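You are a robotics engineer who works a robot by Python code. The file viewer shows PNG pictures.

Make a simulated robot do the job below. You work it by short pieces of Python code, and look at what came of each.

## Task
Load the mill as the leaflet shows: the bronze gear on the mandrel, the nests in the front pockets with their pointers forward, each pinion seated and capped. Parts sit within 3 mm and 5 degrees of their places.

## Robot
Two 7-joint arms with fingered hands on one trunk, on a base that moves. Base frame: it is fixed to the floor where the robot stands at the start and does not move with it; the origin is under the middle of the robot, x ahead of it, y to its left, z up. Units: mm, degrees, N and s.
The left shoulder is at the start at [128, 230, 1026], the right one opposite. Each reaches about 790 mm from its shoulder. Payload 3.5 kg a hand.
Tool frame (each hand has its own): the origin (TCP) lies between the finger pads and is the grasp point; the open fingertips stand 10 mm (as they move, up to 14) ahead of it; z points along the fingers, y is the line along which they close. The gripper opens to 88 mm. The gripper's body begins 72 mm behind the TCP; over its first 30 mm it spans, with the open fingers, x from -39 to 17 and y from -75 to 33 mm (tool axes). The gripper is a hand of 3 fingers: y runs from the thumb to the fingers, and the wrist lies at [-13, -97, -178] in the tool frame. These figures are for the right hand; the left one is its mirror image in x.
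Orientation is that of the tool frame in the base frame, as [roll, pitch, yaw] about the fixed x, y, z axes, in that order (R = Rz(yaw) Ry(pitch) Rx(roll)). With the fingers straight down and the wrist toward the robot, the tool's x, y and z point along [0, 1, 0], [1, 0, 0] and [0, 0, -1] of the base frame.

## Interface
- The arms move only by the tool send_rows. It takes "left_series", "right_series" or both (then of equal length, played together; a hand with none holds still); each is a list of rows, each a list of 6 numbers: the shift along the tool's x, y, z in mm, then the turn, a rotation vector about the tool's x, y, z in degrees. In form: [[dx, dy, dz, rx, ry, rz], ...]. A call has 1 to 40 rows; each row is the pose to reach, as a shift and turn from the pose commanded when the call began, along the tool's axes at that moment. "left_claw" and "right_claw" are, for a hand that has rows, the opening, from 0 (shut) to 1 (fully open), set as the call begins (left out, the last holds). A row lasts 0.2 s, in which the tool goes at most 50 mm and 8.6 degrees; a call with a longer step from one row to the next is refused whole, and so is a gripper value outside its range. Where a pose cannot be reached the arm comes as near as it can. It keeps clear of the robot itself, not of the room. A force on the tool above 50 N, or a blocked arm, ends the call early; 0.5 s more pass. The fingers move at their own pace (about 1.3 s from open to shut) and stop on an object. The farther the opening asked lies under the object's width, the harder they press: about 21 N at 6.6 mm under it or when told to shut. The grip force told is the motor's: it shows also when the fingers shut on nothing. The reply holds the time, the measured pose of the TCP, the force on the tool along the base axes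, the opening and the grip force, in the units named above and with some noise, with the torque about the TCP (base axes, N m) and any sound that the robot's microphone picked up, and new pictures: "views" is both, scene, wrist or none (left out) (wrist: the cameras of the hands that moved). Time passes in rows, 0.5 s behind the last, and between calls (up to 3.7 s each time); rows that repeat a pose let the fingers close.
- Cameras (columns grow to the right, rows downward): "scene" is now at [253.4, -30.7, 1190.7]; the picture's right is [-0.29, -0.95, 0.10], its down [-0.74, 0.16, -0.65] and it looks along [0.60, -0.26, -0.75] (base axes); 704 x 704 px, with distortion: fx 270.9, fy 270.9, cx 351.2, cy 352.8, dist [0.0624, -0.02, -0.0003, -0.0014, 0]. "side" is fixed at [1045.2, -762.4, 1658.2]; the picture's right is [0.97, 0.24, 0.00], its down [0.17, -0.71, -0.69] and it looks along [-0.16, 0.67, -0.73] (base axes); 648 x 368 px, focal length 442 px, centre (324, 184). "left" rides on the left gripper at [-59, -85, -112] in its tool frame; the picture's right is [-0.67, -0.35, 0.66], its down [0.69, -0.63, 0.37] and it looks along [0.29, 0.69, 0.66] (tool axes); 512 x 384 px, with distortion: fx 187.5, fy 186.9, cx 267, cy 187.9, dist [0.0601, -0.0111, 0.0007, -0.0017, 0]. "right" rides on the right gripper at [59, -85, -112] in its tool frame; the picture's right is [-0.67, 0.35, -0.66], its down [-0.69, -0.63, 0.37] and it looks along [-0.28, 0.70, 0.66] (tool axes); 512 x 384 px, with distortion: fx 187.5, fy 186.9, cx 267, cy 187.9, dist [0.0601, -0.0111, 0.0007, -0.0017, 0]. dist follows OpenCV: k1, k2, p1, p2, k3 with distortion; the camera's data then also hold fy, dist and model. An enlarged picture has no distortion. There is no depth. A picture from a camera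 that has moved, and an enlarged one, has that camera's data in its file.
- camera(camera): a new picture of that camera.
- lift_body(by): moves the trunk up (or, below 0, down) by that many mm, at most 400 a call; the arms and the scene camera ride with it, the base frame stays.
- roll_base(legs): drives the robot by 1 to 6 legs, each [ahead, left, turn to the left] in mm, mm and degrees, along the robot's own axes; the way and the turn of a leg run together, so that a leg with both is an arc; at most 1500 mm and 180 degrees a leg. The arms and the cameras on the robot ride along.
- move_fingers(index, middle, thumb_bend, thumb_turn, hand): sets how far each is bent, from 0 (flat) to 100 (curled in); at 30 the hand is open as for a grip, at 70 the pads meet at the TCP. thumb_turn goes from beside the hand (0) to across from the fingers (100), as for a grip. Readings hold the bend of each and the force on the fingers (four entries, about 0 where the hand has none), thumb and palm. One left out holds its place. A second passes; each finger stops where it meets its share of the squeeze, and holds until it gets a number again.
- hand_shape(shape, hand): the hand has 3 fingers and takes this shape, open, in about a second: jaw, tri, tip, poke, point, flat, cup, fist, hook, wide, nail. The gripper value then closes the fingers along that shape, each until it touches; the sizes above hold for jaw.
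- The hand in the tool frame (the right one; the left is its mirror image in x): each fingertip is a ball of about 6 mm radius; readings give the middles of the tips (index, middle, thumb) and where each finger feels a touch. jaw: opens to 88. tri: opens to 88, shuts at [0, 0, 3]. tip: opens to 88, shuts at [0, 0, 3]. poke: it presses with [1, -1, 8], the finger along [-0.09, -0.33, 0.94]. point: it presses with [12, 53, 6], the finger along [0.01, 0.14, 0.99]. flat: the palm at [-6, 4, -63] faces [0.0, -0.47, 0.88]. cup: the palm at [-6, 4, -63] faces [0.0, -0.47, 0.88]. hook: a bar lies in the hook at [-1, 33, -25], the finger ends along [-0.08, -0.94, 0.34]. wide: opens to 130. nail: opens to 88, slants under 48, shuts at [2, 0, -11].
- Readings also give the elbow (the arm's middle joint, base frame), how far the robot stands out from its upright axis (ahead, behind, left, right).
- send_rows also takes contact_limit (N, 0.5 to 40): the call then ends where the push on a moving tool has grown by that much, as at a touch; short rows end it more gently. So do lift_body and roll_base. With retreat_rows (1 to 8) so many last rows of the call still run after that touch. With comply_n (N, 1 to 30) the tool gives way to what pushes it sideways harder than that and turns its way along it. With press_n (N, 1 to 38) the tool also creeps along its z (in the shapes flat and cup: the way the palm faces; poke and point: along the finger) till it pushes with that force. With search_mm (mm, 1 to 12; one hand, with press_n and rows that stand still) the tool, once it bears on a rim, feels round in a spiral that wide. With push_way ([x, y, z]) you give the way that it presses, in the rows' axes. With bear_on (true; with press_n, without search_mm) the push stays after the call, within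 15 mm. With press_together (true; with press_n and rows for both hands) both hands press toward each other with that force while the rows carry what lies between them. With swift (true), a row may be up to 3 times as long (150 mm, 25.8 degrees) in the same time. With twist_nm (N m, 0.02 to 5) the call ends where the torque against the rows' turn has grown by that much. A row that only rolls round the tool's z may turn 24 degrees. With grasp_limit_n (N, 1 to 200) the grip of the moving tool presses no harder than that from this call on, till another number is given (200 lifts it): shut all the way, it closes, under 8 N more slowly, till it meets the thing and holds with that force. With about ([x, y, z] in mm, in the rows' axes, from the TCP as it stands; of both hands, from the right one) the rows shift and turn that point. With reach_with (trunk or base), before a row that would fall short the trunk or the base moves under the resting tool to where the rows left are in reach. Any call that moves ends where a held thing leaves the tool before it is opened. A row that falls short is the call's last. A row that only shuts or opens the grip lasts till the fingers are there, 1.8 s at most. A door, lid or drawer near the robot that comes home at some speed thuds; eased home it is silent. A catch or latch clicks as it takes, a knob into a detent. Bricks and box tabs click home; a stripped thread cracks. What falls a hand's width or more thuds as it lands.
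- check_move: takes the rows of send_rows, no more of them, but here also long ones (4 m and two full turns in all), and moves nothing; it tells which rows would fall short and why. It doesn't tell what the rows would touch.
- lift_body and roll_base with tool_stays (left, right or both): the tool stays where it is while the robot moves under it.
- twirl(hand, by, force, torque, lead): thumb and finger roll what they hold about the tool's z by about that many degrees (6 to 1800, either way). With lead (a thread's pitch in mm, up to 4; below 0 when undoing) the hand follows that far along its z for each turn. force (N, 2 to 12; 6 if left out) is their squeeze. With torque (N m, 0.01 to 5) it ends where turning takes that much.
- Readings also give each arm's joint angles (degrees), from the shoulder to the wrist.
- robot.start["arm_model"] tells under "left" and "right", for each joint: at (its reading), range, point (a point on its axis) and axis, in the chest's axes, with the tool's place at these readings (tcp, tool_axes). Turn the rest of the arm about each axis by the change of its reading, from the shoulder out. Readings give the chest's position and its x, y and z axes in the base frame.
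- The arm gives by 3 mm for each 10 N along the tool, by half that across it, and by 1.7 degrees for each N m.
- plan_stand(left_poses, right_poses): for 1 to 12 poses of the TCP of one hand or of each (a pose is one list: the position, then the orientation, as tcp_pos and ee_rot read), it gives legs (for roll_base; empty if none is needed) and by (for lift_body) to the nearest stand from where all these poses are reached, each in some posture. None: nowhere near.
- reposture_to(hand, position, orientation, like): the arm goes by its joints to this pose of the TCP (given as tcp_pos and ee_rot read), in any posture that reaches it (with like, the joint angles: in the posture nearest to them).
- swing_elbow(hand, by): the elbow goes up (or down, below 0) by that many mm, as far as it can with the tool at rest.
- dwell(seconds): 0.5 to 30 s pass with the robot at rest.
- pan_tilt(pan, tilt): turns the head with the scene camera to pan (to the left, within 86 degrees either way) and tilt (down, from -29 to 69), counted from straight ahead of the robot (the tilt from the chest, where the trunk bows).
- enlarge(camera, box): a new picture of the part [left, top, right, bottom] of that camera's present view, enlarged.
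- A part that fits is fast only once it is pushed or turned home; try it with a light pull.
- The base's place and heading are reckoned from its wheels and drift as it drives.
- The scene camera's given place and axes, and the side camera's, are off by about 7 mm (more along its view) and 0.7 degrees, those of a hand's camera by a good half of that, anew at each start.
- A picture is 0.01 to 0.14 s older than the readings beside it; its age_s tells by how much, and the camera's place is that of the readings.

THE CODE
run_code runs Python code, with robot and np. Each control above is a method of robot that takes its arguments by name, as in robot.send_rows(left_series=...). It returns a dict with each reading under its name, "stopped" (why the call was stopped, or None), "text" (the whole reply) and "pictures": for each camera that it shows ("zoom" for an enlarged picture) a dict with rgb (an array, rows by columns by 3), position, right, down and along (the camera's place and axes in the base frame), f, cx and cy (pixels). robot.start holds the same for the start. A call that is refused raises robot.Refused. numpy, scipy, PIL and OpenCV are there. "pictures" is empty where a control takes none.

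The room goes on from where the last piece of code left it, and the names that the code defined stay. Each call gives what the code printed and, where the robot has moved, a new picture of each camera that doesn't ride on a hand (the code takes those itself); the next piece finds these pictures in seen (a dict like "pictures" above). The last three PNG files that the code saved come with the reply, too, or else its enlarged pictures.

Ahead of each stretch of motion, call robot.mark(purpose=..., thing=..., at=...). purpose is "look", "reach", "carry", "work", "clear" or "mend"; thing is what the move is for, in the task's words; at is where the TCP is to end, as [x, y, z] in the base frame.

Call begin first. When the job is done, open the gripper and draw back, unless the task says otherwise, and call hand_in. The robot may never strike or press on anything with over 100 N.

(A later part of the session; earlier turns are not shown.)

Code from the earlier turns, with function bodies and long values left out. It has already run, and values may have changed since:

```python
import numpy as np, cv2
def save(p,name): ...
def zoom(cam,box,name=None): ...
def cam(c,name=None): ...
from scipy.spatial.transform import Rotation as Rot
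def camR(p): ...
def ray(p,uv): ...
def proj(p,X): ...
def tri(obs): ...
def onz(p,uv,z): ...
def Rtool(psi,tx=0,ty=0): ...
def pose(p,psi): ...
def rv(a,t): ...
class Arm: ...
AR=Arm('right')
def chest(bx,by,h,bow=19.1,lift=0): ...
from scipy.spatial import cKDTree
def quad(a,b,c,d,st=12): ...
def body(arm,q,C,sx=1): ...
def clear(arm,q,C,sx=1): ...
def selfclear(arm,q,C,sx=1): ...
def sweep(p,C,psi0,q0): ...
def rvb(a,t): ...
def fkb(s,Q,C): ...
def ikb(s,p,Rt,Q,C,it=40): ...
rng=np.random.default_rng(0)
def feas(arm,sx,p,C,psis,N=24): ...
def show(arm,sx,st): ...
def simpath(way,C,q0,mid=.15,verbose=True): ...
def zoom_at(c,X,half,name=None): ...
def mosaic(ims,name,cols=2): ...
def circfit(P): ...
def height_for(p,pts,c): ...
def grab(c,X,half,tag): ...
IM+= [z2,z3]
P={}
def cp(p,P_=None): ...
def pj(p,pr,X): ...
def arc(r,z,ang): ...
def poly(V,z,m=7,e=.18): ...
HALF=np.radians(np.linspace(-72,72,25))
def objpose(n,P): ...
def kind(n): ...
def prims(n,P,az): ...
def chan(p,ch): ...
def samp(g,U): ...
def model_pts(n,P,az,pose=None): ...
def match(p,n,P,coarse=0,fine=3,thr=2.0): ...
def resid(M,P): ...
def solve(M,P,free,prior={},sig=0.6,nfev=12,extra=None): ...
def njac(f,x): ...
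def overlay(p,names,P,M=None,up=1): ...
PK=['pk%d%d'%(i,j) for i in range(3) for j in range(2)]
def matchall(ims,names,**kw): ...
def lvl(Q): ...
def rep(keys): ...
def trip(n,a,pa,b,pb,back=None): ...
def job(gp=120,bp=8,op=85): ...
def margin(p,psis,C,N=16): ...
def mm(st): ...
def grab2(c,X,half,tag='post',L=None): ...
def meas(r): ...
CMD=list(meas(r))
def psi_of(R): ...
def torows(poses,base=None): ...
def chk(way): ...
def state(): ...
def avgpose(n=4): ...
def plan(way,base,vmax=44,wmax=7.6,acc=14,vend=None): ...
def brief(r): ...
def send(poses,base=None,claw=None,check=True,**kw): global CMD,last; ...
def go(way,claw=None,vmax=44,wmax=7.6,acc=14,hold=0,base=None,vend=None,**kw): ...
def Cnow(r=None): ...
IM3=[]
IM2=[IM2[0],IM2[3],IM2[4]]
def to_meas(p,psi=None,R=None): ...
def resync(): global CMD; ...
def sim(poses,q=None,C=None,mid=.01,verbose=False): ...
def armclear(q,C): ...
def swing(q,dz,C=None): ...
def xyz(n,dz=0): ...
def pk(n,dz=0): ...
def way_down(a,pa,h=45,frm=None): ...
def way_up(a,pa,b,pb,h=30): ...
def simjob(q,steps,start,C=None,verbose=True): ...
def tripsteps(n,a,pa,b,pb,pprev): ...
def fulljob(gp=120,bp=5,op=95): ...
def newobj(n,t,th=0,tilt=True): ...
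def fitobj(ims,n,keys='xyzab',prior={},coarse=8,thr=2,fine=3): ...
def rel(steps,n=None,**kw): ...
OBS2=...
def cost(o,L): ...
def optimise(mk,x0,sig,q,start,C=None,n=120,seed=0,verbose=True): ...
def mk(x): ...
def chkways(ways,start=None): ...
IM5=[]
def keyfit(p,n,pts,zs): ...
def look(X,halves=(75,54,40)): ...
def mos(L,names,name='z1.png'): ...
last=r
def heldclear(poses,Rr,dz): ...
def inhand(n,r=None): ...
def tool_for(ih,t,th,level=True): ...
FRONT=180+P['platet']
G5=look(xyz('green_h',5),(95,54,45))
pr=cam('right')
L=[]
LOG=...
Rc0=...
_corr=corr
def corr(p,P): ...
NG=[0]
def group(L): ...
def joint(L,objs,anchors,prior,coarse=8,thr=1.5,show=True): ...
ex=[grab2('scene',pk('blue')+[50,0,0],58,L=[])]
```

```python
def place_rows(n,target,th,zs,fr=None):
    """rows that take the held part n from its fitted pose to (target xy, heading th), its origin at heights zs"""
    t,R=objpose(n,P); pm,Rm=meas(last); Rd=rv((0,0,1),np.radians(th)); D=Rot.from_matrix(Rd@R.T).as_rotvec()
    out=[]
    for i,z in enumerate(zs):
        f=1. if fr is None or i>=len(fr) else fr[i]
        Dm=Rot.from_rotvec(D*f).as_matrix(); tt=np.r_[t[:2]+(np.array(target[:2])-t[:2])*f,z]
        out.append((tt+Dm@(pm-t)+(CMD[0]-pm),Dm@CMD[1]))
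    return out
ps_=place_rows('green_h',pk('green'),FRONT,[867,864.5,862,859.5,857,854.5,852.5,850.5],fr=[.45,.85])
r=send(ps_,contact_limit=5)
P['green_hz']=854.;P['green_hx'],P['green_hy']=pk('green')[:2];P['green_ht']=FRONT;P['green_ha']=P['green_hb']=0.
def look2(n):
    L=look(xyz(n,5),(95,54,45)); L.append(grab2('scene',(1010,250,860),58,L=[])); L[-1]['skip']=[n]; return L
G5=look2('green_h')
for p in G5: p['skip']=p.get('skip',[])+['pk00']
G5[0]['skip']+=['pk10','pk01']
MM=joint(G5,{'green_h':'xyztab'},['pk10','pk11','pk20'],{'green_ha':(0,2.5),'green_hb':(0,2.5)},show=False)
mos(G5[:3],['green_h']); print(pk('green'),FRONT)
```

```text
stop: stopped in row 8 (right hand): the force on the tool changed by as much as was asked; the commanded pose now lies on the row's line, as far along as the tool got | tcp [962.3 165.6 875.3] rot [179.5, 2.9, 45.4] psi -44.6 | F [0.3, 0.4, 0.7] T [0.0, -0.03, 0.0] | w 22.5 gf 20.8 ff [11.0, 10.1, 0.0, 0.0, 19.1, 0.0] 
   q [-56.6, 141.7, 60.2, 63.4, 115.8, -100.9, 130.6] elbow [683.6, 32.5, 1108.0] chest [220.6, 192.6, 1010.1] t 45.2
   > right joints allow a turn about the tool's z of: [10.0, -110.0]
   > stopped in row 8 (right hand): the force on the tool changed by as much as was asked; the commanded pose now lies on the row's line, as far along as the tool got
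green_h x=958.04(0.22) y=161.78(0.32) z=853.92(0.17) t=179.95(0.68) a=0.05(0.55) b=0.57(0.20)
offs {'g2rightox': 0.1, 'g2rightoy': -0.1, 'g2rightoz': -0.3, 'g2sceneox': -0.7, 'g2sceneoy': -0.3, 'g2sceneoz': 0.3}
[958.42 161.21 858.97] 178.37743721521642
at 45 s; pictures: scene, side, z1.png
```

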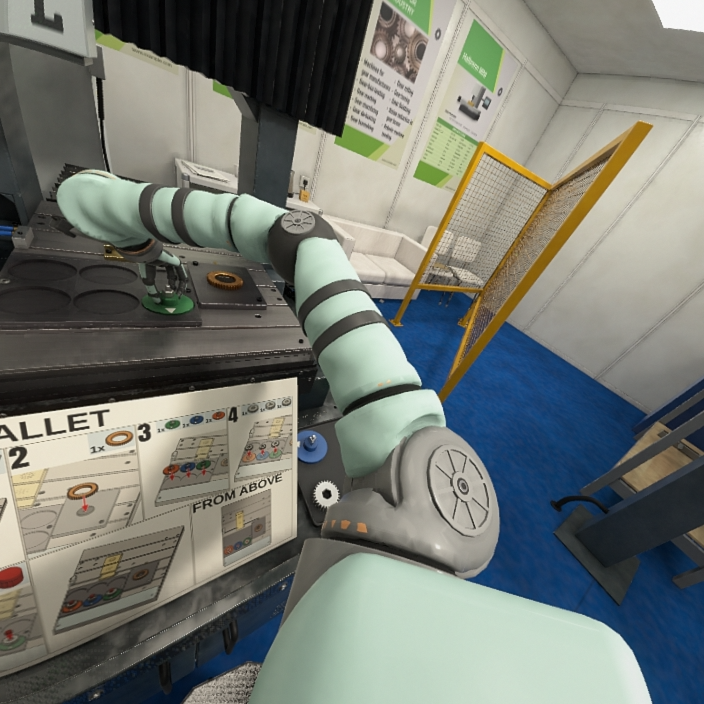

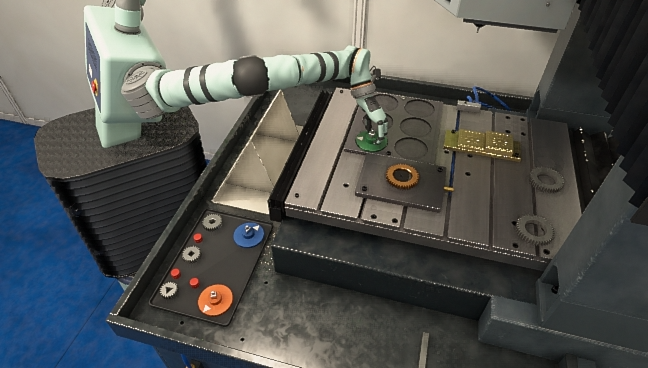

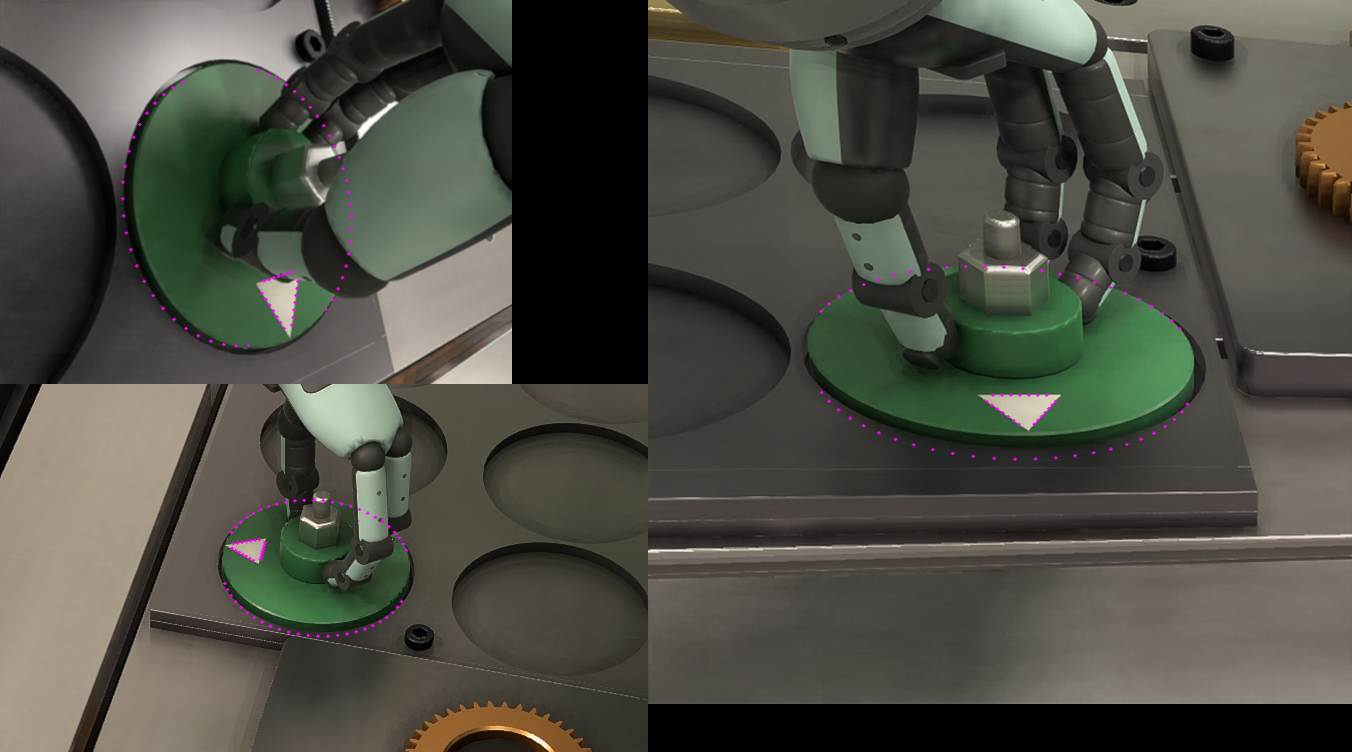

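```python
_prims=prims
SEATED=set()
def prims(n,P,az):
    if n in SEATED:
        return [(*arc(P['Rd'],P['hd'],az+np.pi+HALF),'sat',1),(*arc(P['Rd']-.15,P['hd']-.2,az+HALF*1.15),'lum',1),(*poly([(P['ptip'],0),(P['pbase'],P['pw']),(P['pbase'],-P['pw'])],P['hd']),'min',1)]
    return _prims(n,P,az)
SEATED.add('green_h')
MM=joint(G5,{'green_h':'xyztab'},['pk10','pk11','pk20'],{'green_ha':(0,1),'green_hb':(0,1)},coarse=4)
mos(G5[:3],['green_h']); print(pk('green'),FRONT)
# the plate's front edge as a check on 'forward'
E=onz(cp(G5[2]),[(2,492),(608,491)],859); print(E,np.degrees(np.arctan2(*(E[0]-E[1])[1::-1])))
```

```text
green_h x=957.99(0.17) y=161.54(0.20) z=853.49(0.16) t=177.84(0.45) a=0.39(0.25) b=-0.30(0.22)
offs {'g3rightox': 0.0, 'g3rightoy': 0.0, 'g3rightoz': 0.0, 'g3sceneox': -0.4, 'g3sceneoy': -0.3, 'g3sceneoz': 0.2}
[('side', 'green_h', 0.86, 0.27), ('side', 'pk10', 0.64, 0.21), ('side', 'pk11', 0.76, 0.12), ('scene', 'green_h', 0.59, 0.47), ('scene', 'pk10', 1.0, 0.05), ('scene', 'pk11', 1.0, 0.06)]
[958.42 161.21 858.97] 178.37743721521642
[[897.59 236.92 859.  ]
 [891.8  114.34 859.  ]] 87.29908660585068
at 45 s; pictures: z1.png
```

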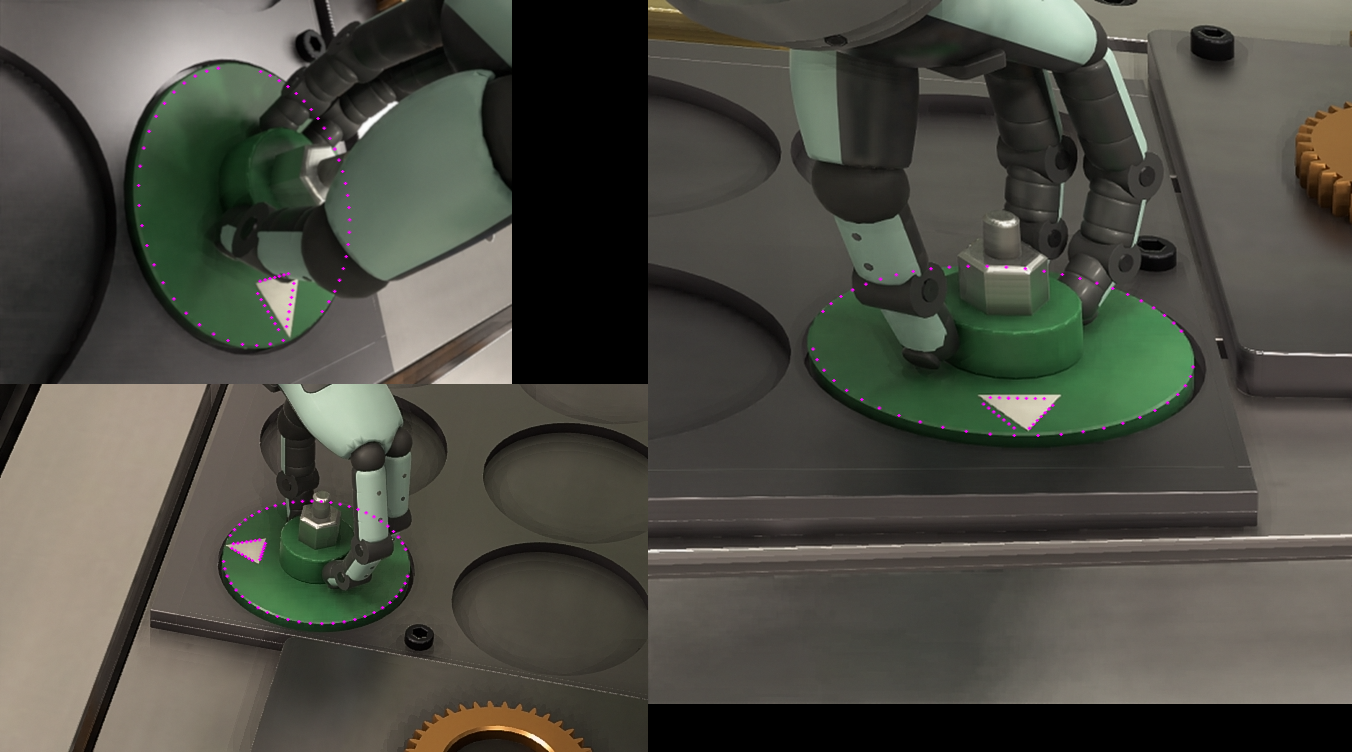

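```python
robot.mark(purpose="clear", thing="green nest", at=list(map(float,CMD[0]+[0,0,42])))
p0=CMD[0].copy(); R0=CMD[1].copy()
up=plan([(p0+[0,0,20],psi_of(R0)),(p0+[-3,-3,42],psi_of(R0)+4)],CMD,acc=9)
r=send([(p0,R0)]*3+up,claw=.6)
def nestcheck(n,name,anch,side=True):
    L=[grab2('right',xyz(n,10),75,L=[]),grab2('side',xyz(n,5),54,L=[]),grab2('scene',xyz(n,5),45,L=[]),grab2('scene',(1040,250,860),58,L=[])]; L[3]['skip']=[n]; L[0]['skip']=list(anch)
    MM=joint(L,{n:'xyztab'},anch,{n+'a':(0,1),n+'b':(0,1)},coarse=8); mos(L[:3],[n]); print('pocket',pk(name),FRONT); return L
G5=nestcheck('green_h','green',['pk10','pk11','pk20','pk01'])
```

```text
stop: None | tcp [961.2 161.8 916.7] rot [179.9, -0.1, 49.4] psi -40.6 | F [-0.4, 0.3, -0.1] T [0.01, 0.01, 0.0] | w 53.3 gf 0.0 ff [0.1, 0.0, 0.0, 0.1, 0.0, 0.0] 
   q [-50.0, 136.4, 60.7, 68.9, 114.0, -101.9, 128.2] elbow [678.3, 6.3, 1125.8] chest [220.4, 192.5, 1010.1] t 48.3
   > right joints allow a turn about the tool's z of: [20.0, -110.0]
green_h x=957.83(0.15) y=161.53(0.18) z=853.56(0.14) t=178.22(0.37) a=0.52(0.19) b=-0.18(0.18)
offs {'g4rightox': -1.2, 'g4rightoy': 0.6, 'g4rightoz': -0.4, 'g4sceneox': -0.3, 'g4sceneoy': -0.1, 'g4sceneoz': 0.1}
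[('right', 'green_h', 0.51, 0.68), ('side', 'green_h', 0.9, 0.26), ('side', 'pk10', 0.48, 0.23), ('side', 'pk11', 0.76, 0.11), ('side', 'pk01', 0.88, 0.05), ('scene', 'green_h', 0.76, 0.32), ('scene', 'pk01', 0.6, 0.11), ('scene', 'pk10', 1.0, 0.07), ('scene', 'pk11', 1.0, 0.07)]
pocket [958.42 161.21 858.97] 178.37743721521642
at 48 s; pictures: scene, side, z1.png
```

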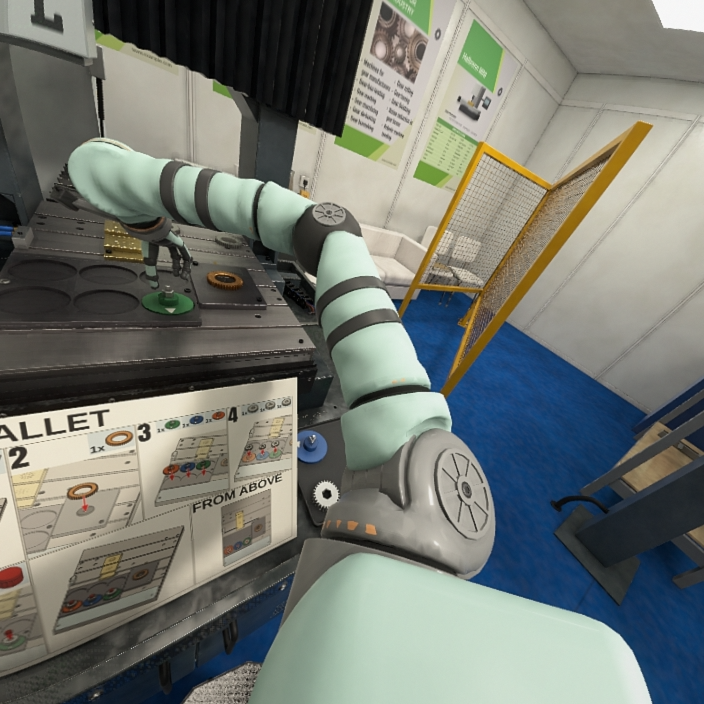

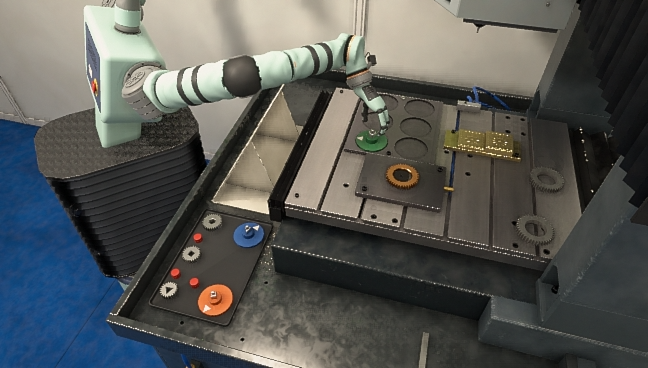

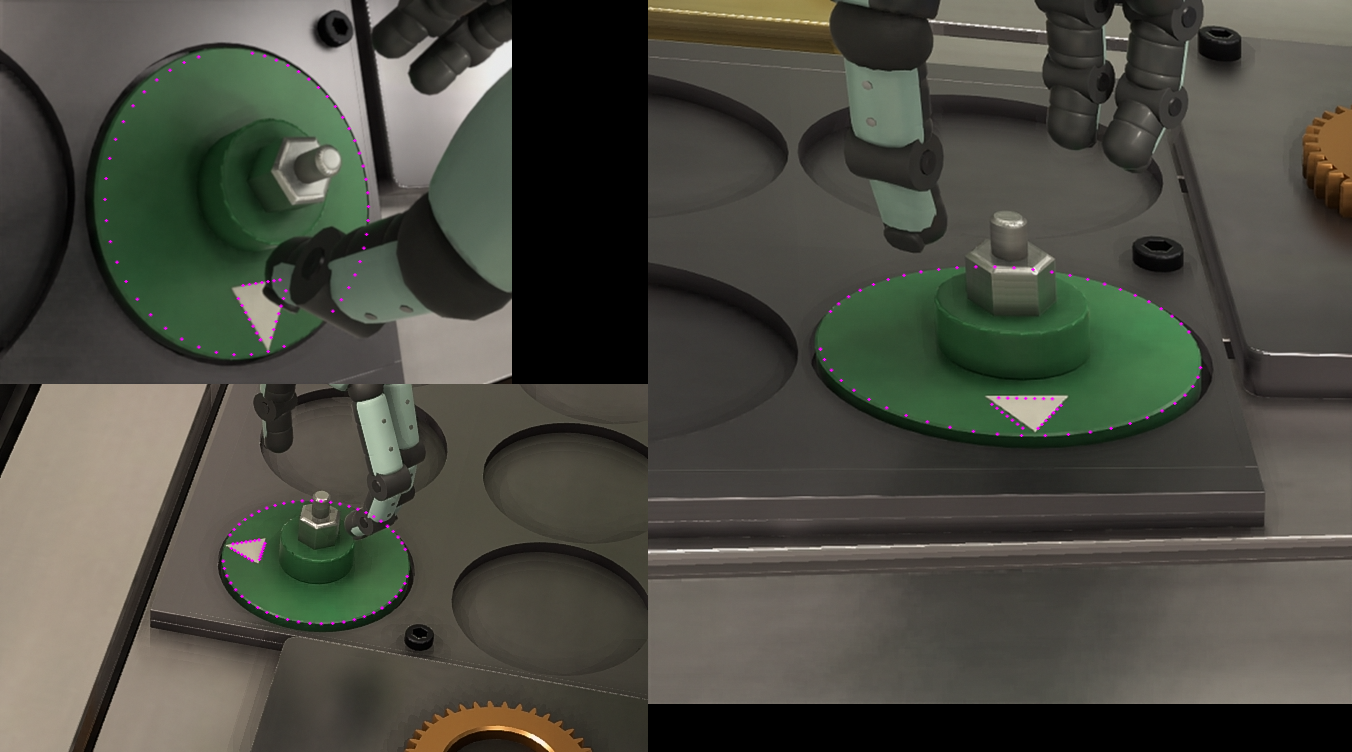

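```python
GREEN=dict(x=P['green_hx'],y=P['green_hy'],t=P['green_ht'])
KD=cKDTree(np.vstack([OBS2]))
a=xyz('blue',21); b=pk('blue',16)
def Cbow(bow):
    R,t=Cnow(); piv=t-R@[0,0,220.7]; R2=R@rv((0,1,0),np.radians(bow-19.1)); return R2,piv+R2@[0,0,220.7]
def mkb(x):
    bp=x[0]
    return [[((870,60+x[1],940),-10+x[2]),((760+x[3],-120+x[4],915),25+x[5]),((690+x[6],-170+x[7],810),30+x[8]),(a+[10+x[9],-40+x[10],70],bp+10+x[11]),(a+[0,0,36],bp),(a,bp)],
            [(a+[2,-5,22],bp),(a+[10+x[9],-50+x[10],65],bp+12+x[11]),((690,-170+x[12],810),35+x[13]),((740+x[14],-125+x[15],915),38+x[16]),((870,70+x[17],945),50+x[18]),(b+[-15,-15,70],90)]]
xb=optimise(mkb,[7]+[0]*18,[2,20,10,20,20,10,10,20,10,8,12,4,20,10,15,20,10,20,10],last['right_joint angles'],CMD,n=200)
W=mkb(xb); print(chkways(W))
q=simjob(last['right_joint angles'],[('a',W[0]),('b',W[1])],CMD)
for bow in (19.1,24,28,32):
    end=(b+[-15,-15,70],Rtool(90))
    o,q2=sim([end],q=q,C=Cbow(bow))
    simjob(q2,[('bow %d'%bow,[(b+[0,0,20],xb[0]+115),(b,xb[0]+115)])],end,C=Cbow(bow))
for s in (105,110,115,120):
    print(s,chkways(W+[[(b+[0,0,20],s),(b,s)]]))
```

```text
best 174.4 [ 10.4 -30.    1.4  40.    2.6 -12.7  20.   29.9   0.9  -0.9 -24.   -1.3  19.3   9.8 -22.9  21.4   1.8 -24.4   0.4]
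  n=19 err 0 clr 7@15 self 40 marg 3/j4@16 [  -9.   -5.   66.  137.   70. -101.   13.] [313. -48. 726.]
  n=22 err 0 clr 7@1 self 48 marg 6/j4@1 [  87.   80.  -44.   52.  143. -102.  -20.] [ 718.    6. 1042.]
right hand would fall short: row 39, 40 (row 39: joint 1, 5 at its end (1 is at the shoulder); short by 14.0 mm and 4.0 degrees; another posture of the arm reaches the last pose; with reach_with the robot looks for a place from which the rows are in reach)
         a n=19 err 0 clr 7@15 self 40 marg 3/j4 [  -9.   -5.   66.  137.   70. -101.   13.] [313. -48. 726.]
         b n=22 err 0 clr 7@1 self 48 marg 6/j4 [  87.   80.  -44.   52.  143. -102.  -20.] [ 718.    6. 1042.]
    bow 19 n=9 err 26 clr 32@8 self 209 marg 2/j5 [  96.   62.  -58.   18.  161. -126.  -55.] [ 722.  104. 1030.]
    bow 24 n=9 err 14 clr 33@8 self 206 marg 4/j5 [ 101.   64.  -54.   18.  160. -132.  -51.] [ 735.  111. 1023.]
    bow 28 n=9 err 5 clr 34@8 self 196 marg 2/j5 [ 107.   65.  -53.   14.  162. -137.  -49.] [ 744.  127. 1021.]
    bow 32 n=9 err 0 clr 24@8 self 209 marg 4/j5 [ 104.   71.  -39.   28.  158. -140.  -39.] [757. 102. 998.]
105 right hand would fall short: row 34, 35, 36, 37, 38, 39, 40 (row 34: joint 1, 5 at its end (1 is at the shoulder); short by 14.0 mm and 4.0 degrees; another posture of the arm reaches the last pose; with reach_with the robot looks for a place from which the rows are in reach)
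110 right hand would fall short: row 33, 34, 35, 36, 37, 38, 39, 40 (row 33: joint 1, 5 at its end (1 is at the shoulder); short by 14.0 mm and 4.0 degrees; the last pose is in reach with the trunk moved by -50.0 mm; with reach_with the robot looks for a place from which the rows are in reach)
115 right hand would fall short: row 33, 34, 35, 36, 37, 38, 39, 40 (row 33: joint 1, 5 at its end (1 is at the shoulder); short by 14.0 mm and 4.0 degrees; the last pose is in reach with the trunk moved by -50.0 mm; with reach_with the robot looks for a place from which the rows are in reach)
120 right hand would fall short: row 33, 34, 35, 36, 37, 38, 39, 40 (row 33: joint 1, 5 at its end (1 is at the shoulder); short by 14.0 mm and 4.0 degrees; the last pose is in reach with the trunk moved by -100.0 mm; with reach_with the robot looks for a place from which the rows are in reach)
at 48 s; pictures: scene, side
```

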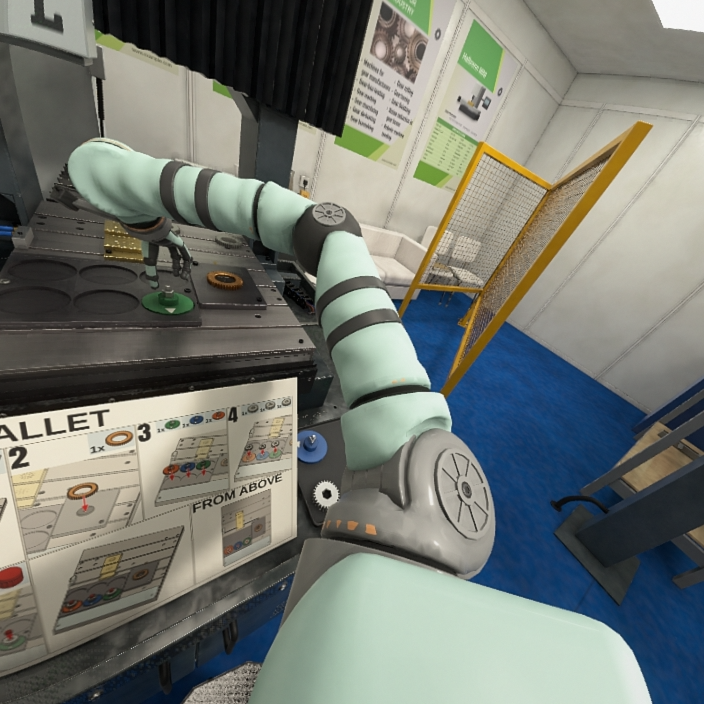

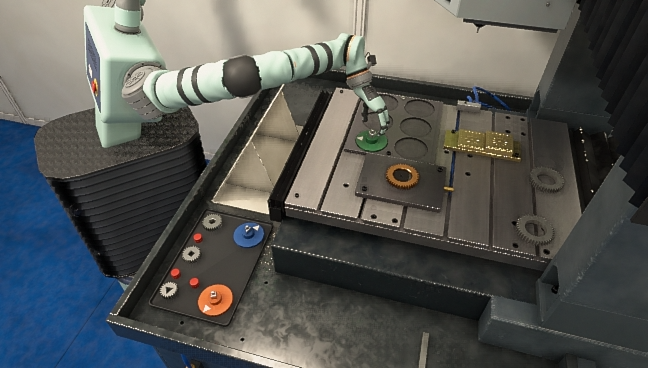

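```python
def mkb(x):
    bp=x[0]; pe=x[19]; p3=pe-(115.2-(pe-bp))
    return [[((870,60+x[1],940),-10+x[2]),((760+x[3],-120+x[4],915),25+x[5]),((690+x[6],-160+x[7],810),35+x[8]),(a+[5+x[9],-20+x[10],70],bp+4+x[11]),(a+[0,0,38],bp),(a,bp)],
            [(a+[0,-2,28],bp),(a+[8+x[9],-35+x[10],75],bp+6+x[11]),((690,-160+x[12],810),38+x[13]),((740+x[14],-120+x[15],915),40+x[16]),((860,70+x[17],950),45+x[18]),(b+[-20,-20,62],pe-8),(b+[0,0,20],pe),(b,pe)],
            [(b+[0,0,1],p3)],[(b,pe)]]
xb=optimise(mkb,[32]+[0]*18+[78],[6,20,10,20,20,10,10,20,10,8,12,4,20,10,15,20,10,20,10,5],last['right_joint angles'],CMD,n=200)
W=mkb(xb); print(W[2],chkways(W))
```

```text
best 217.3 [ 33.9  -0.8   6.1  -8.6 -40.   -3.   12.7 -14.5  -8.   -6.4  -3.9   3.3 -40.   -0.7   4.1   1.6   9.7  -1.    7.3  68. ]
  n=21 err 0 clr 17@15 self 65 marg 11/j4@18 [  -8.    1.   71.  130.   92. -112.   -3.] [336. -69. 726.]
  n=22 err 3 clr 17@1 self 71 marg 2/j1@19 [-64. 138.  64.  52. 162. -58. -28.] [ 689.   13. 1090.]
  n=14 err 0 clr 34@2 self 194 marg 2/j2@12 [-53. 145.  56.  67. 107. -75. 103.] [ 681.   50. 1117.]
  n=14 err 3 clr 34@12 self 197 marg 2/j1@12 [-64. 138.  64.  52. 161. -58. -28.] [ 689.   13. 1090.]
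[(array([961.02, 253.07, 875.97]), np.float64(-13.144807337069679))] every row is in reach
at 48 s; pictures: scene, side
```

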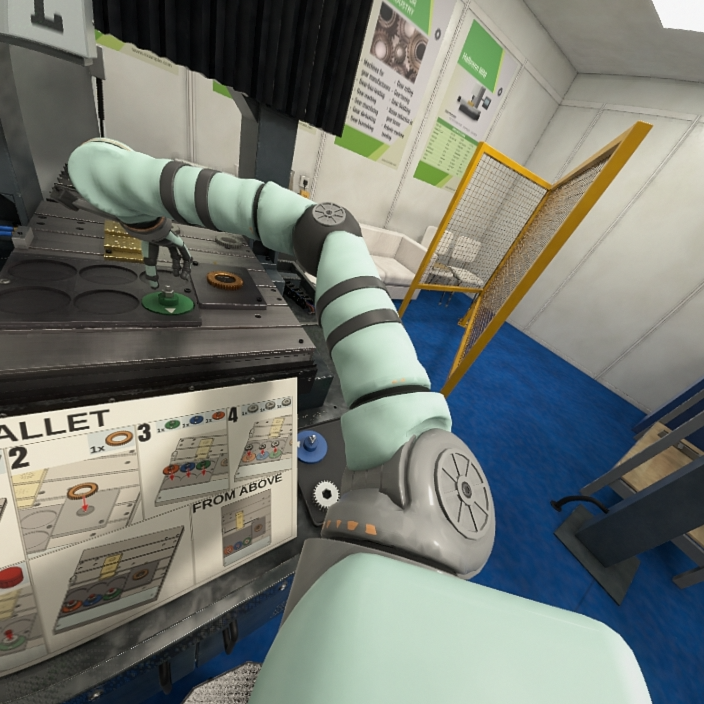

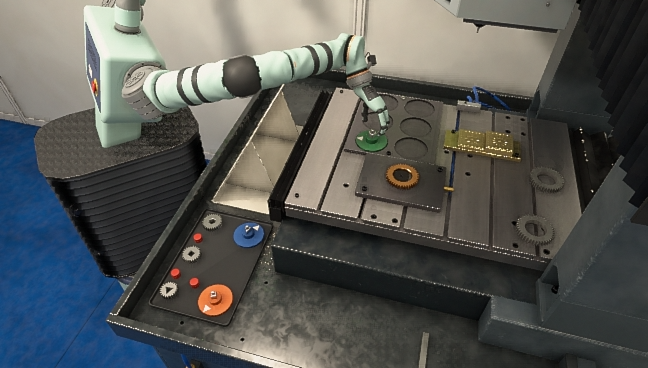

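```python
def ok(ways): 
    t=chkways(ways); return 'ok' if 'every row' in t else t.split('(',1)[1][:70]
for n in ('blue','orange'):
    for s in (-30,-15,0,15,30,45,60,75,90):
        print(n,s,ok([[(pk('green',80),10),(pk(n,70),(s+35)/2),(pk(n,40),s),(pk(n,16),s)]]))
down=[((870,60,940),-5),((755,-140,915),25),((690,-175,810),40)]
for s in (105,115,125,135):
    print('orange pick',s,ok([down+[(xyz('orange',80),s-10),(xyz('orange',21),s)]]))
for s in (0,10,20):
    print('blue pick',s,ok([down+[(xyz('blue',80)+[0,-30,0],s+10),(xyz('blue',50),s),(xyz('blue',21),s)]]))
```

```text
blue -30 row 16: joint 1, 2 at its end (1 is at the shoulder); short by 12.0 mm
blue -15 ok
blue 0 ok
blue 15 ok
blue 30 ok
blue 45 ok
blue 60 ok
blue 75 row 18: joint 1, 5 at its end (1 is at the shoulder); short by 21.0 mm
blue 90 row 18: joint 1, 5 at its end (1 is at the shoulder); short by 6.0 mm 
orange -30 row 12: joint 2 at its end (1 is at the shoulder); short by 19.0 mm an
orange -15 row 12: joint 1, 2 at its end (1 is at the shoulder); short by 11.0 mm
orange 0 row 13: joint 1, 2 at its end (1 is at the shoulder); short by 25.0 mm
orange 15 row 13: joint 1, 2 at its end (1 is at the shoulder); short by 19.0 mm
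orange 30 row 13: joint 1, 2 at its end (1 is at the shoulder); short by 7.0 mm 
orange 45 row 13: joint 1, 2 at its end (1 is at the shoulder); short by 12.0 mm
orange 60 row 14: joint 1, 2 at its end (1 is at the shoulder); short by 13.0 mm
orange 75 row 14: joint 1, 2 at its end (1 is at the shoulder); short by 15.0 mm
orange 90 row 14: joint 1, 2 at its end (1 is at the shoulder); short by 5.0 mm 
orange pick 105 ok
orange pick 115 ok
orange pick 125 ok
orange pick 135 ok
blue pick 0 ok
blue pick 10 ok
blue pick 20 ok
at 48 s; pictures: scene, side
```

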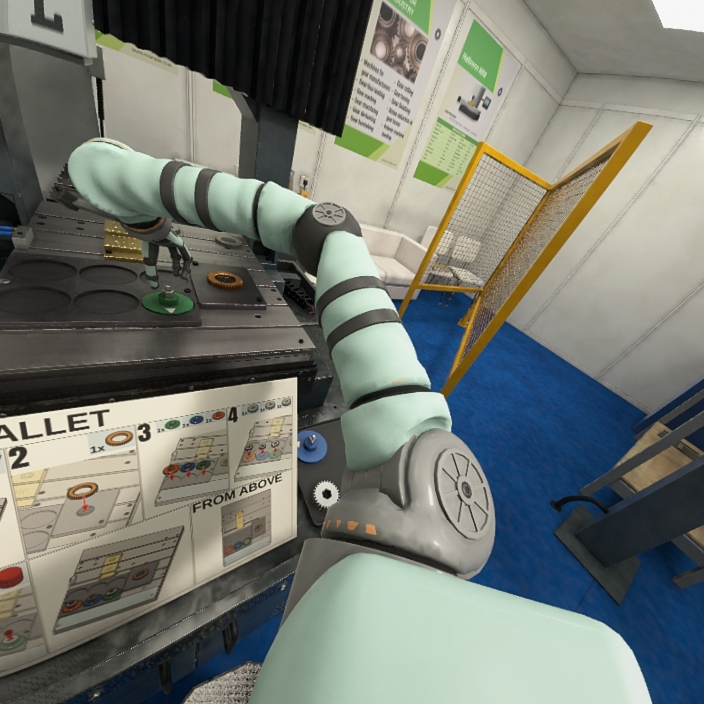

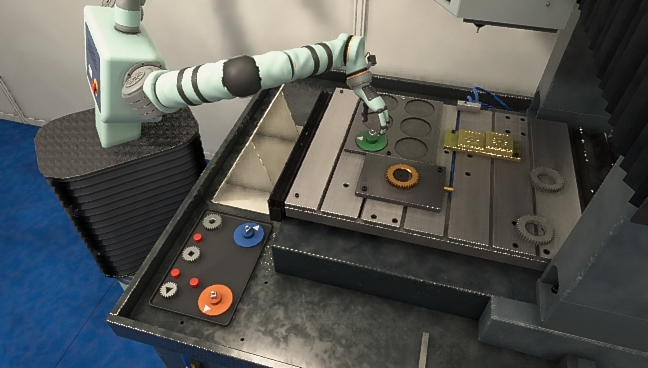

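```python
def marginH(p,s,C,N=50):
    Q=np.array([-35,80,60,90,120,-100,0.])+rng.normal(0,1,(N,7))*[15,45,25,15,20,20,50]
    Q=np.clip(Q,AR.rng[:,0]+5,AR.rng[:,1]-5)
    Q,e=ikb(AR,np.array(p,float),np.tile(Rtool(s),(N,1,1)),Q,C,it=30); best=None
    for q,ee in zip(Q,e):
        if ee<1 and q[5]<0 and q[4]>0 and q[0]<15 and q[2]>0 and clear(AR,q,C)>10 and selfclear(AR,q,C)>10:
            mg=np.minimum(q-AR.rng[:,0],AR.rng[:,1]-q)
            if best is None or mg.min()>best[0]: best=(mg.min(),mg.argmin()+1)
    return best
crit=[(xyz('blue',21),10),(xyz('blue',60),30),(pk('blue',16),-15),(pk('blue',16),75),(pk('blue',16),90),(pk('blue',16),125),(xyz('orange',21),90),(xyz('orange',21),110),(pk('orange',16),20),(pk('orange',16),40),(pk('orange',65),40),(xyz('hex',11),80),(xyz('cap1',13),70),(xyz('sq',11),60)]
print('                      bl10  bl30 pB-15  pB75  pB90 pB125  or90 or110  pO20  pO40 pO40+ hex80 cap70  sq60')
for st in [(168,144,43),(168,144,43,30),(168,144,52),(168,144,58),(175,144,64),(170,200,43),(170,190,52),(175,170,58),(185,144,60)]:
    C=chest(*st); print('%20s'%str(st),''.join('     .' if b is None else ' %3d/%d'%b for b in [marginH(p,s,C) for p,s in crit]))
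```

```text
bl10  bl30 pB-15  pB75  pB90 pB125  or90 or110  pO20  pO40 pO40+ hex80 cap70  sq60
      (168, 144, 43)    8/4  10/4   4/1     .     .     .  22/5  15/5     .     .     .  12/4  19/4  26/2
  (168, 144, 43, 30)    6/4   7/4  15/2  11/1     .     .  16/5  10/5   8/2  10/2  10/2  11/4  20/4  25/1
      (168, 144, 52)   11/4  13/4  18/2     .     .     .  22/5  15/5  11/2  12/2  14/2  17/4  19/2  20/2
      (168, 144, 58)   14/4  16/4  30/2  27/5     .     .  22/6  17/6  21/1  23/1  24/2  17/1  15/2  17/2
      (175, 144, 64)   15/1  20/2  52/2  38/5  28/5     .  21/4     .  51/2  60/2  50/2  13/2  12/2  14/2
      (170, 200, 43)   15/4  17/4  12/2     .     .     .  22/6  16/5   5/2   6/2   7/2  21/4  27/1  29/2
      (170, 190, 52)   18/4  20/4  27/1     .     .     .  22/4     .  19/1  20/2  22/2  22/2  21/2  24/2
      (175, 170, 58)   17/4  20/4  47/2  37/5     .     .  20/4     .  27/2  30/2  31/2  17/2  16/2  19/2
      (185, 144, 60)   14/4  16/4  43/2  39/5  24/5     .  21/6  16/6  28/2  31/2  32/2  14/2  12/2  14/2
at 48 s; pictures: none, as the robot has not moved
```

```python
def detail(pl_,q=None,C=None,step=2):
    q=np.array(last['right_joint angles'] if q is None else q,float); C=C or Cnow()
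    for i,(p_,R_) in enumerate(pl_):
        q,e=AR.ik(np.array(p_),R_,q,C,it=25,mid=.01,marg=2); Pb,rad=body(AR,q,C); d,j=KD.query(Pb); k=np.argmin(d-rad)
        if i%step==0 or i==len(pl_)-1: print(i,np.round(p_),round(psi_of(R_)),'e%.0f'%e,q.round(),AR.fk(q,C)[2][3].round(),'clr %.0f pt%d'%((d-rad)[k],k),KD.data[j[k]].round())
    return q
a=xyz('blue',21)
w=[((870,60,940),-5),((755,-140,915),22),((695,-170,810),32),(a+[3,-22,72],34),(a+[0,0,42],32),(a,32)]
detail(plan(w,CMD)); print(chkways([w]))
```

```text
0 [955. 159. 919.] -39 e0 [ -50.  135.   61.   71.  113. -101.  127.] [ 677.    1. 1124.] clr 76 pt23 [991. 104. 866.]
2 [931. 136. 930.] -28 e0 [ -44.  124.   62.   85.  107. -100.  120.] [ 664.  -58. 1122.] clr 83 pt23 [968. 104. 866.]
4 [893.  90. 939.] -12 e0 [ -39.  106.   65.  102.  102. -100.  105.] [ 634. -138. 1092.] clr 92 pt23 [944.  82. 866.]
6 [847.  22. 939.] 1 e0 [ -35.   85.   71.  114.  103. -102.   85.] [ 580. -208. 1031.] clr 103 pt23 [942.  25. 866.]
8 [809. -57. 933.] 11 e0 [ -33.   68.   78.  118.  108. -105.   62.] [ 518. -242.  971.] clr 100 pt23 [854. -50. 852.]
10 [ 765. -131.  919.] 20 e0 [ -32.   53.   86.  116.  118. -110.   40.] [ 459. -251.  926.] clr 88 pt23 [806. -96. 852.]
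12 [ 717. -164.  858.] 29 e0 [ -28.   38.   85.  118.  121. -113.   22.] [ 407. -234.  866.] clr 48 pt23 [770. -95. 852.]
14 [ 681. -155.  783.] 33 e0 [ -22.   24.   81.  124.  116. -115.   11.] [ 367. -190.  805.] clr 21 pt23 [730. -95. 819.]
16 [663. -90. 727.] 33 e0 [ -15.   11.   73.  134.  103. -115.   10.] [ 345. -129.  755.] clr 15 pt23 [731. -71. 762.]
18 [661. -77. 673.] 32 e0 [  -8.    1.   71.  132.   92. -112.   -0.] [336. -71. 727.] clr 29 pt23 [731. -60. 740.]
19 [661. -77. 665.] 32 e0 [  -7.   -0.   71.  131.   90. -111.   -2.] [335. -65. 725.] clr 32 pt20 [731. -71. 740.]
every row is in reach
at 48 s; pictures: scene, side
```

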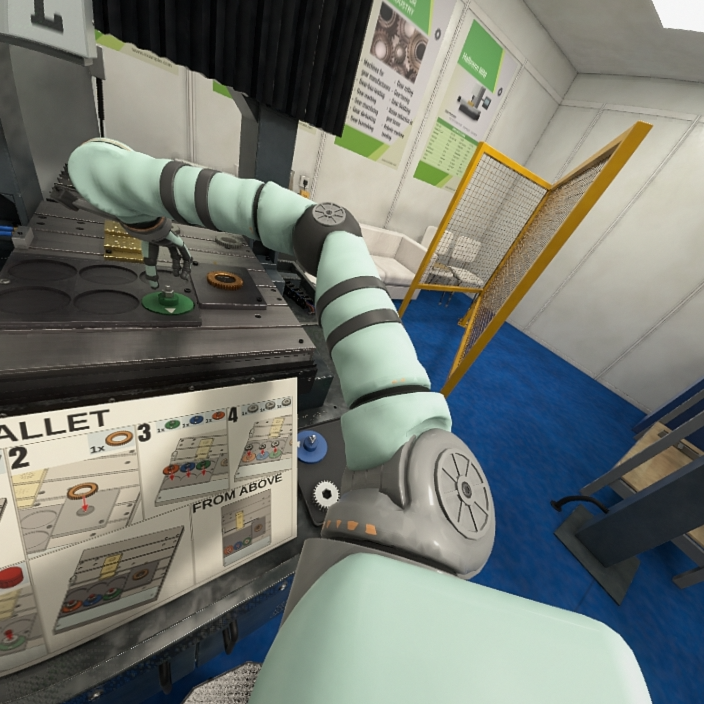

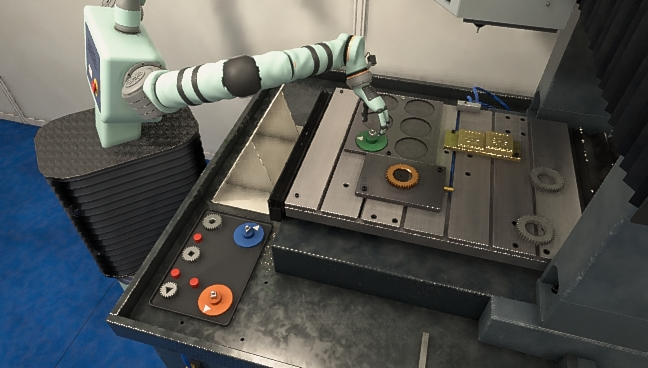

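```python
robot.mark(purpose="reach", thing="blue nest", at=list(map(float,a)))
resync()
r=go([((870,60,940),-5),((750,-142,915),22),((688,-172,810),32),(a+[1,-22,72],33),(a+[0,0,42],32)])
def tcpcam(p,r=None):
    """put the hand camera where the TCP reading says it is"""
    pm,Rm=meas(r or last); return pm+Rm@[58.6,-84.8,-111.4]-p['position']
def pickfit(n,keys='xyt',half=70,others=()):
    L=[grab2('right',xyz(n,10),half,L=[])]; newobj(n+'_s',xyz(n),P[n+'t'],tilt=False)
    print('cam-vs-tcp',tcpcam(L[0]))
    MM=fitobj(L,n+'_s',keys,coarse=12); print('shift',xyz(n+'_s')-xyz(n))
    L+=[grab2('side',xyz(n,5),54,L=[]),grab2('scene',xyz(n,5),45,L=[])]
    mos(L,[n+'_s']); return L
G5=pickfit('blue')
```

```text
rows 20
stop: None | tcp [660.5 -76.6 705.9] rot [-179.8, 0.1, 122.0] psi 32.0 | F [-0.5, 0.3, 0.3] T [-0.03, 0.03, -0.02] | w 53.4 gf 0.2 ff [0.0, 0.0, 0.0, 0.1, 0.0, 0.0] 
   q [-12.3, 5.8, 70.8, 135.6, 97.1, -113.9, 8.4] elbow [337.3, -102.9, 742.7] chest [217.3, 191.3, 1009.6] t 53.3
   > right joints allow a turn about the tool's z of: [30.0, -260.0]
cam-vs-tcp [ 0.96  1.63 -0.41]
blue_s x=661.54(0.10) y=-78.47(0.13) t=63.07(0.41) [('right', np.float64(0.89), 0.29)]
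shift [ 0.2 -1.3  0. ]
at 53 s; pictures: scene, side, z1.png
```

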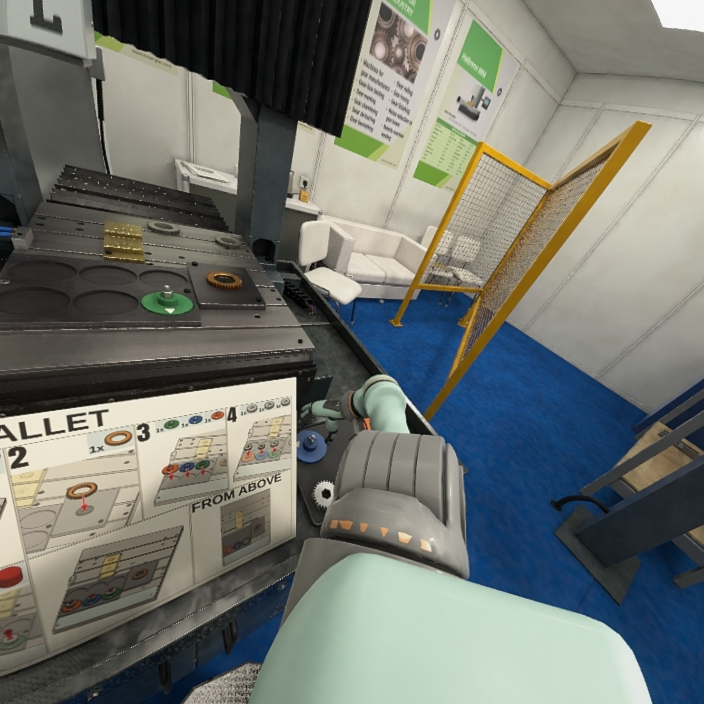

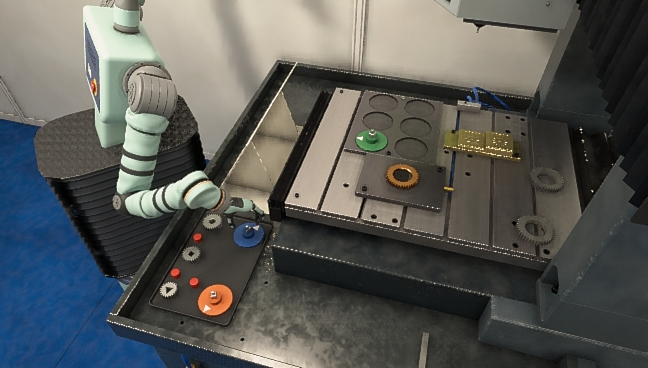

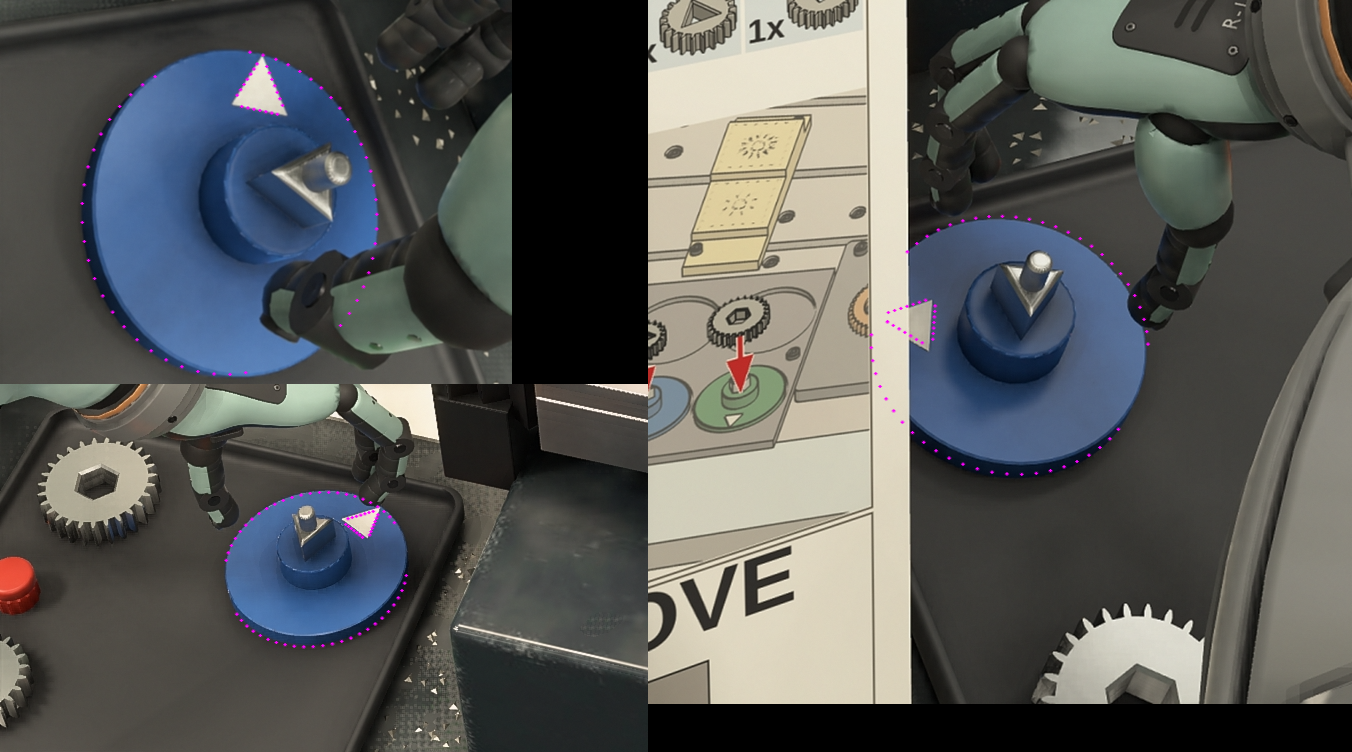

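```python
resync(); gp=32.
g=np.array([662.0,-77.0,P['bluez']+20.6])-Rtool(gp)@[-2.3,-1.0,0]
r=go([(g+[0,0,20],gp),(g,gp)],vmax=12,acc=5)
r=rel([(0,0,0)],claw=0,grasp_limit_n=12); print(r['right_fingertips'])
G5=look(xyz('blue',10),(90,54,45))
newobj('blue_h',xyz('blue'),P['bluet'])
MM=joint(G5,{'blue_h':'xyztab'},[],{'blue_ha':(0,1.),'blue_hb':(0,1.),'blue_hz':(P['bluez'],.5)})
mos(G5,['blue_h']); IH=inhand('blue_h'); print(IH[0])
```

```text
rows 6
stop: None | tcp [660.3 -75.6 664.4] rot [179.8, 0.0, 121.9] psi 31.9 | F [-0.1, 0.4, 0.2] T [0.02, 0.01, 0.01] | w 53.4 gf 0.1 ff [0.1, 0.0, 0.0, 0.1, 0.1, 0.0] 
   q [-7.1, -0.4, 71.4, 131.3, 90.6, -111.7, -2.0] elbow [332.1, -65.0, 725.3] chest [218.4, 191.6, 1009.4] t 55.1
   > right joints allow a turn about the tool's z of: [40.0, -250.0]
stop: None | tcp [660.3 -75.6 664.1] rot [179.8, 0.0, 121.9] psi 31.9 | F [0.3, -0.3, -0.8] T [-0.01, -0.04, 0.0] | w 27.2 gf 12.1 ff [7.1, 3.9, 0.0, 0.1, 10.6, 0.1] 
   q [-7.1, -0.4, 71.4, 131.2, 90.6, -111.6, -2.0] elbow [332.1, -65.0, 725.3] chest [218.4, 191.6, 1009.4] t 56.8
   > right joints allow a turn about the tool's z of: [40.0, -250.0]
[[5.3, 18.0, 3.0], [-10.5, 18.2, 2.6], [0.0, -20.8, 2.8]]
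blue_h x=661.24(0.26) y=-78.01(0.32) z=643.63(0.41) t=62.95(0.51) a=-0.25(0.35) b=0.06(0.35)
offs {'g5rightox': -0.5, 'g5rightoy': 1.0, 'g5rightoz': -0.5, 'g5sceneox': 0.6, 'g5sceneoy': -0.2, 'g5sceneoz': 0.3}
[('right', 'blue_h', 0.7, 0.27), ('side', 'blue_h', 0.63, 0.19), ('scene', 'blue_h', 0.56, 0.19)]
[-2.54 -0.54 20.47]
at 57 s; pictures: scene, side, z1.png
```

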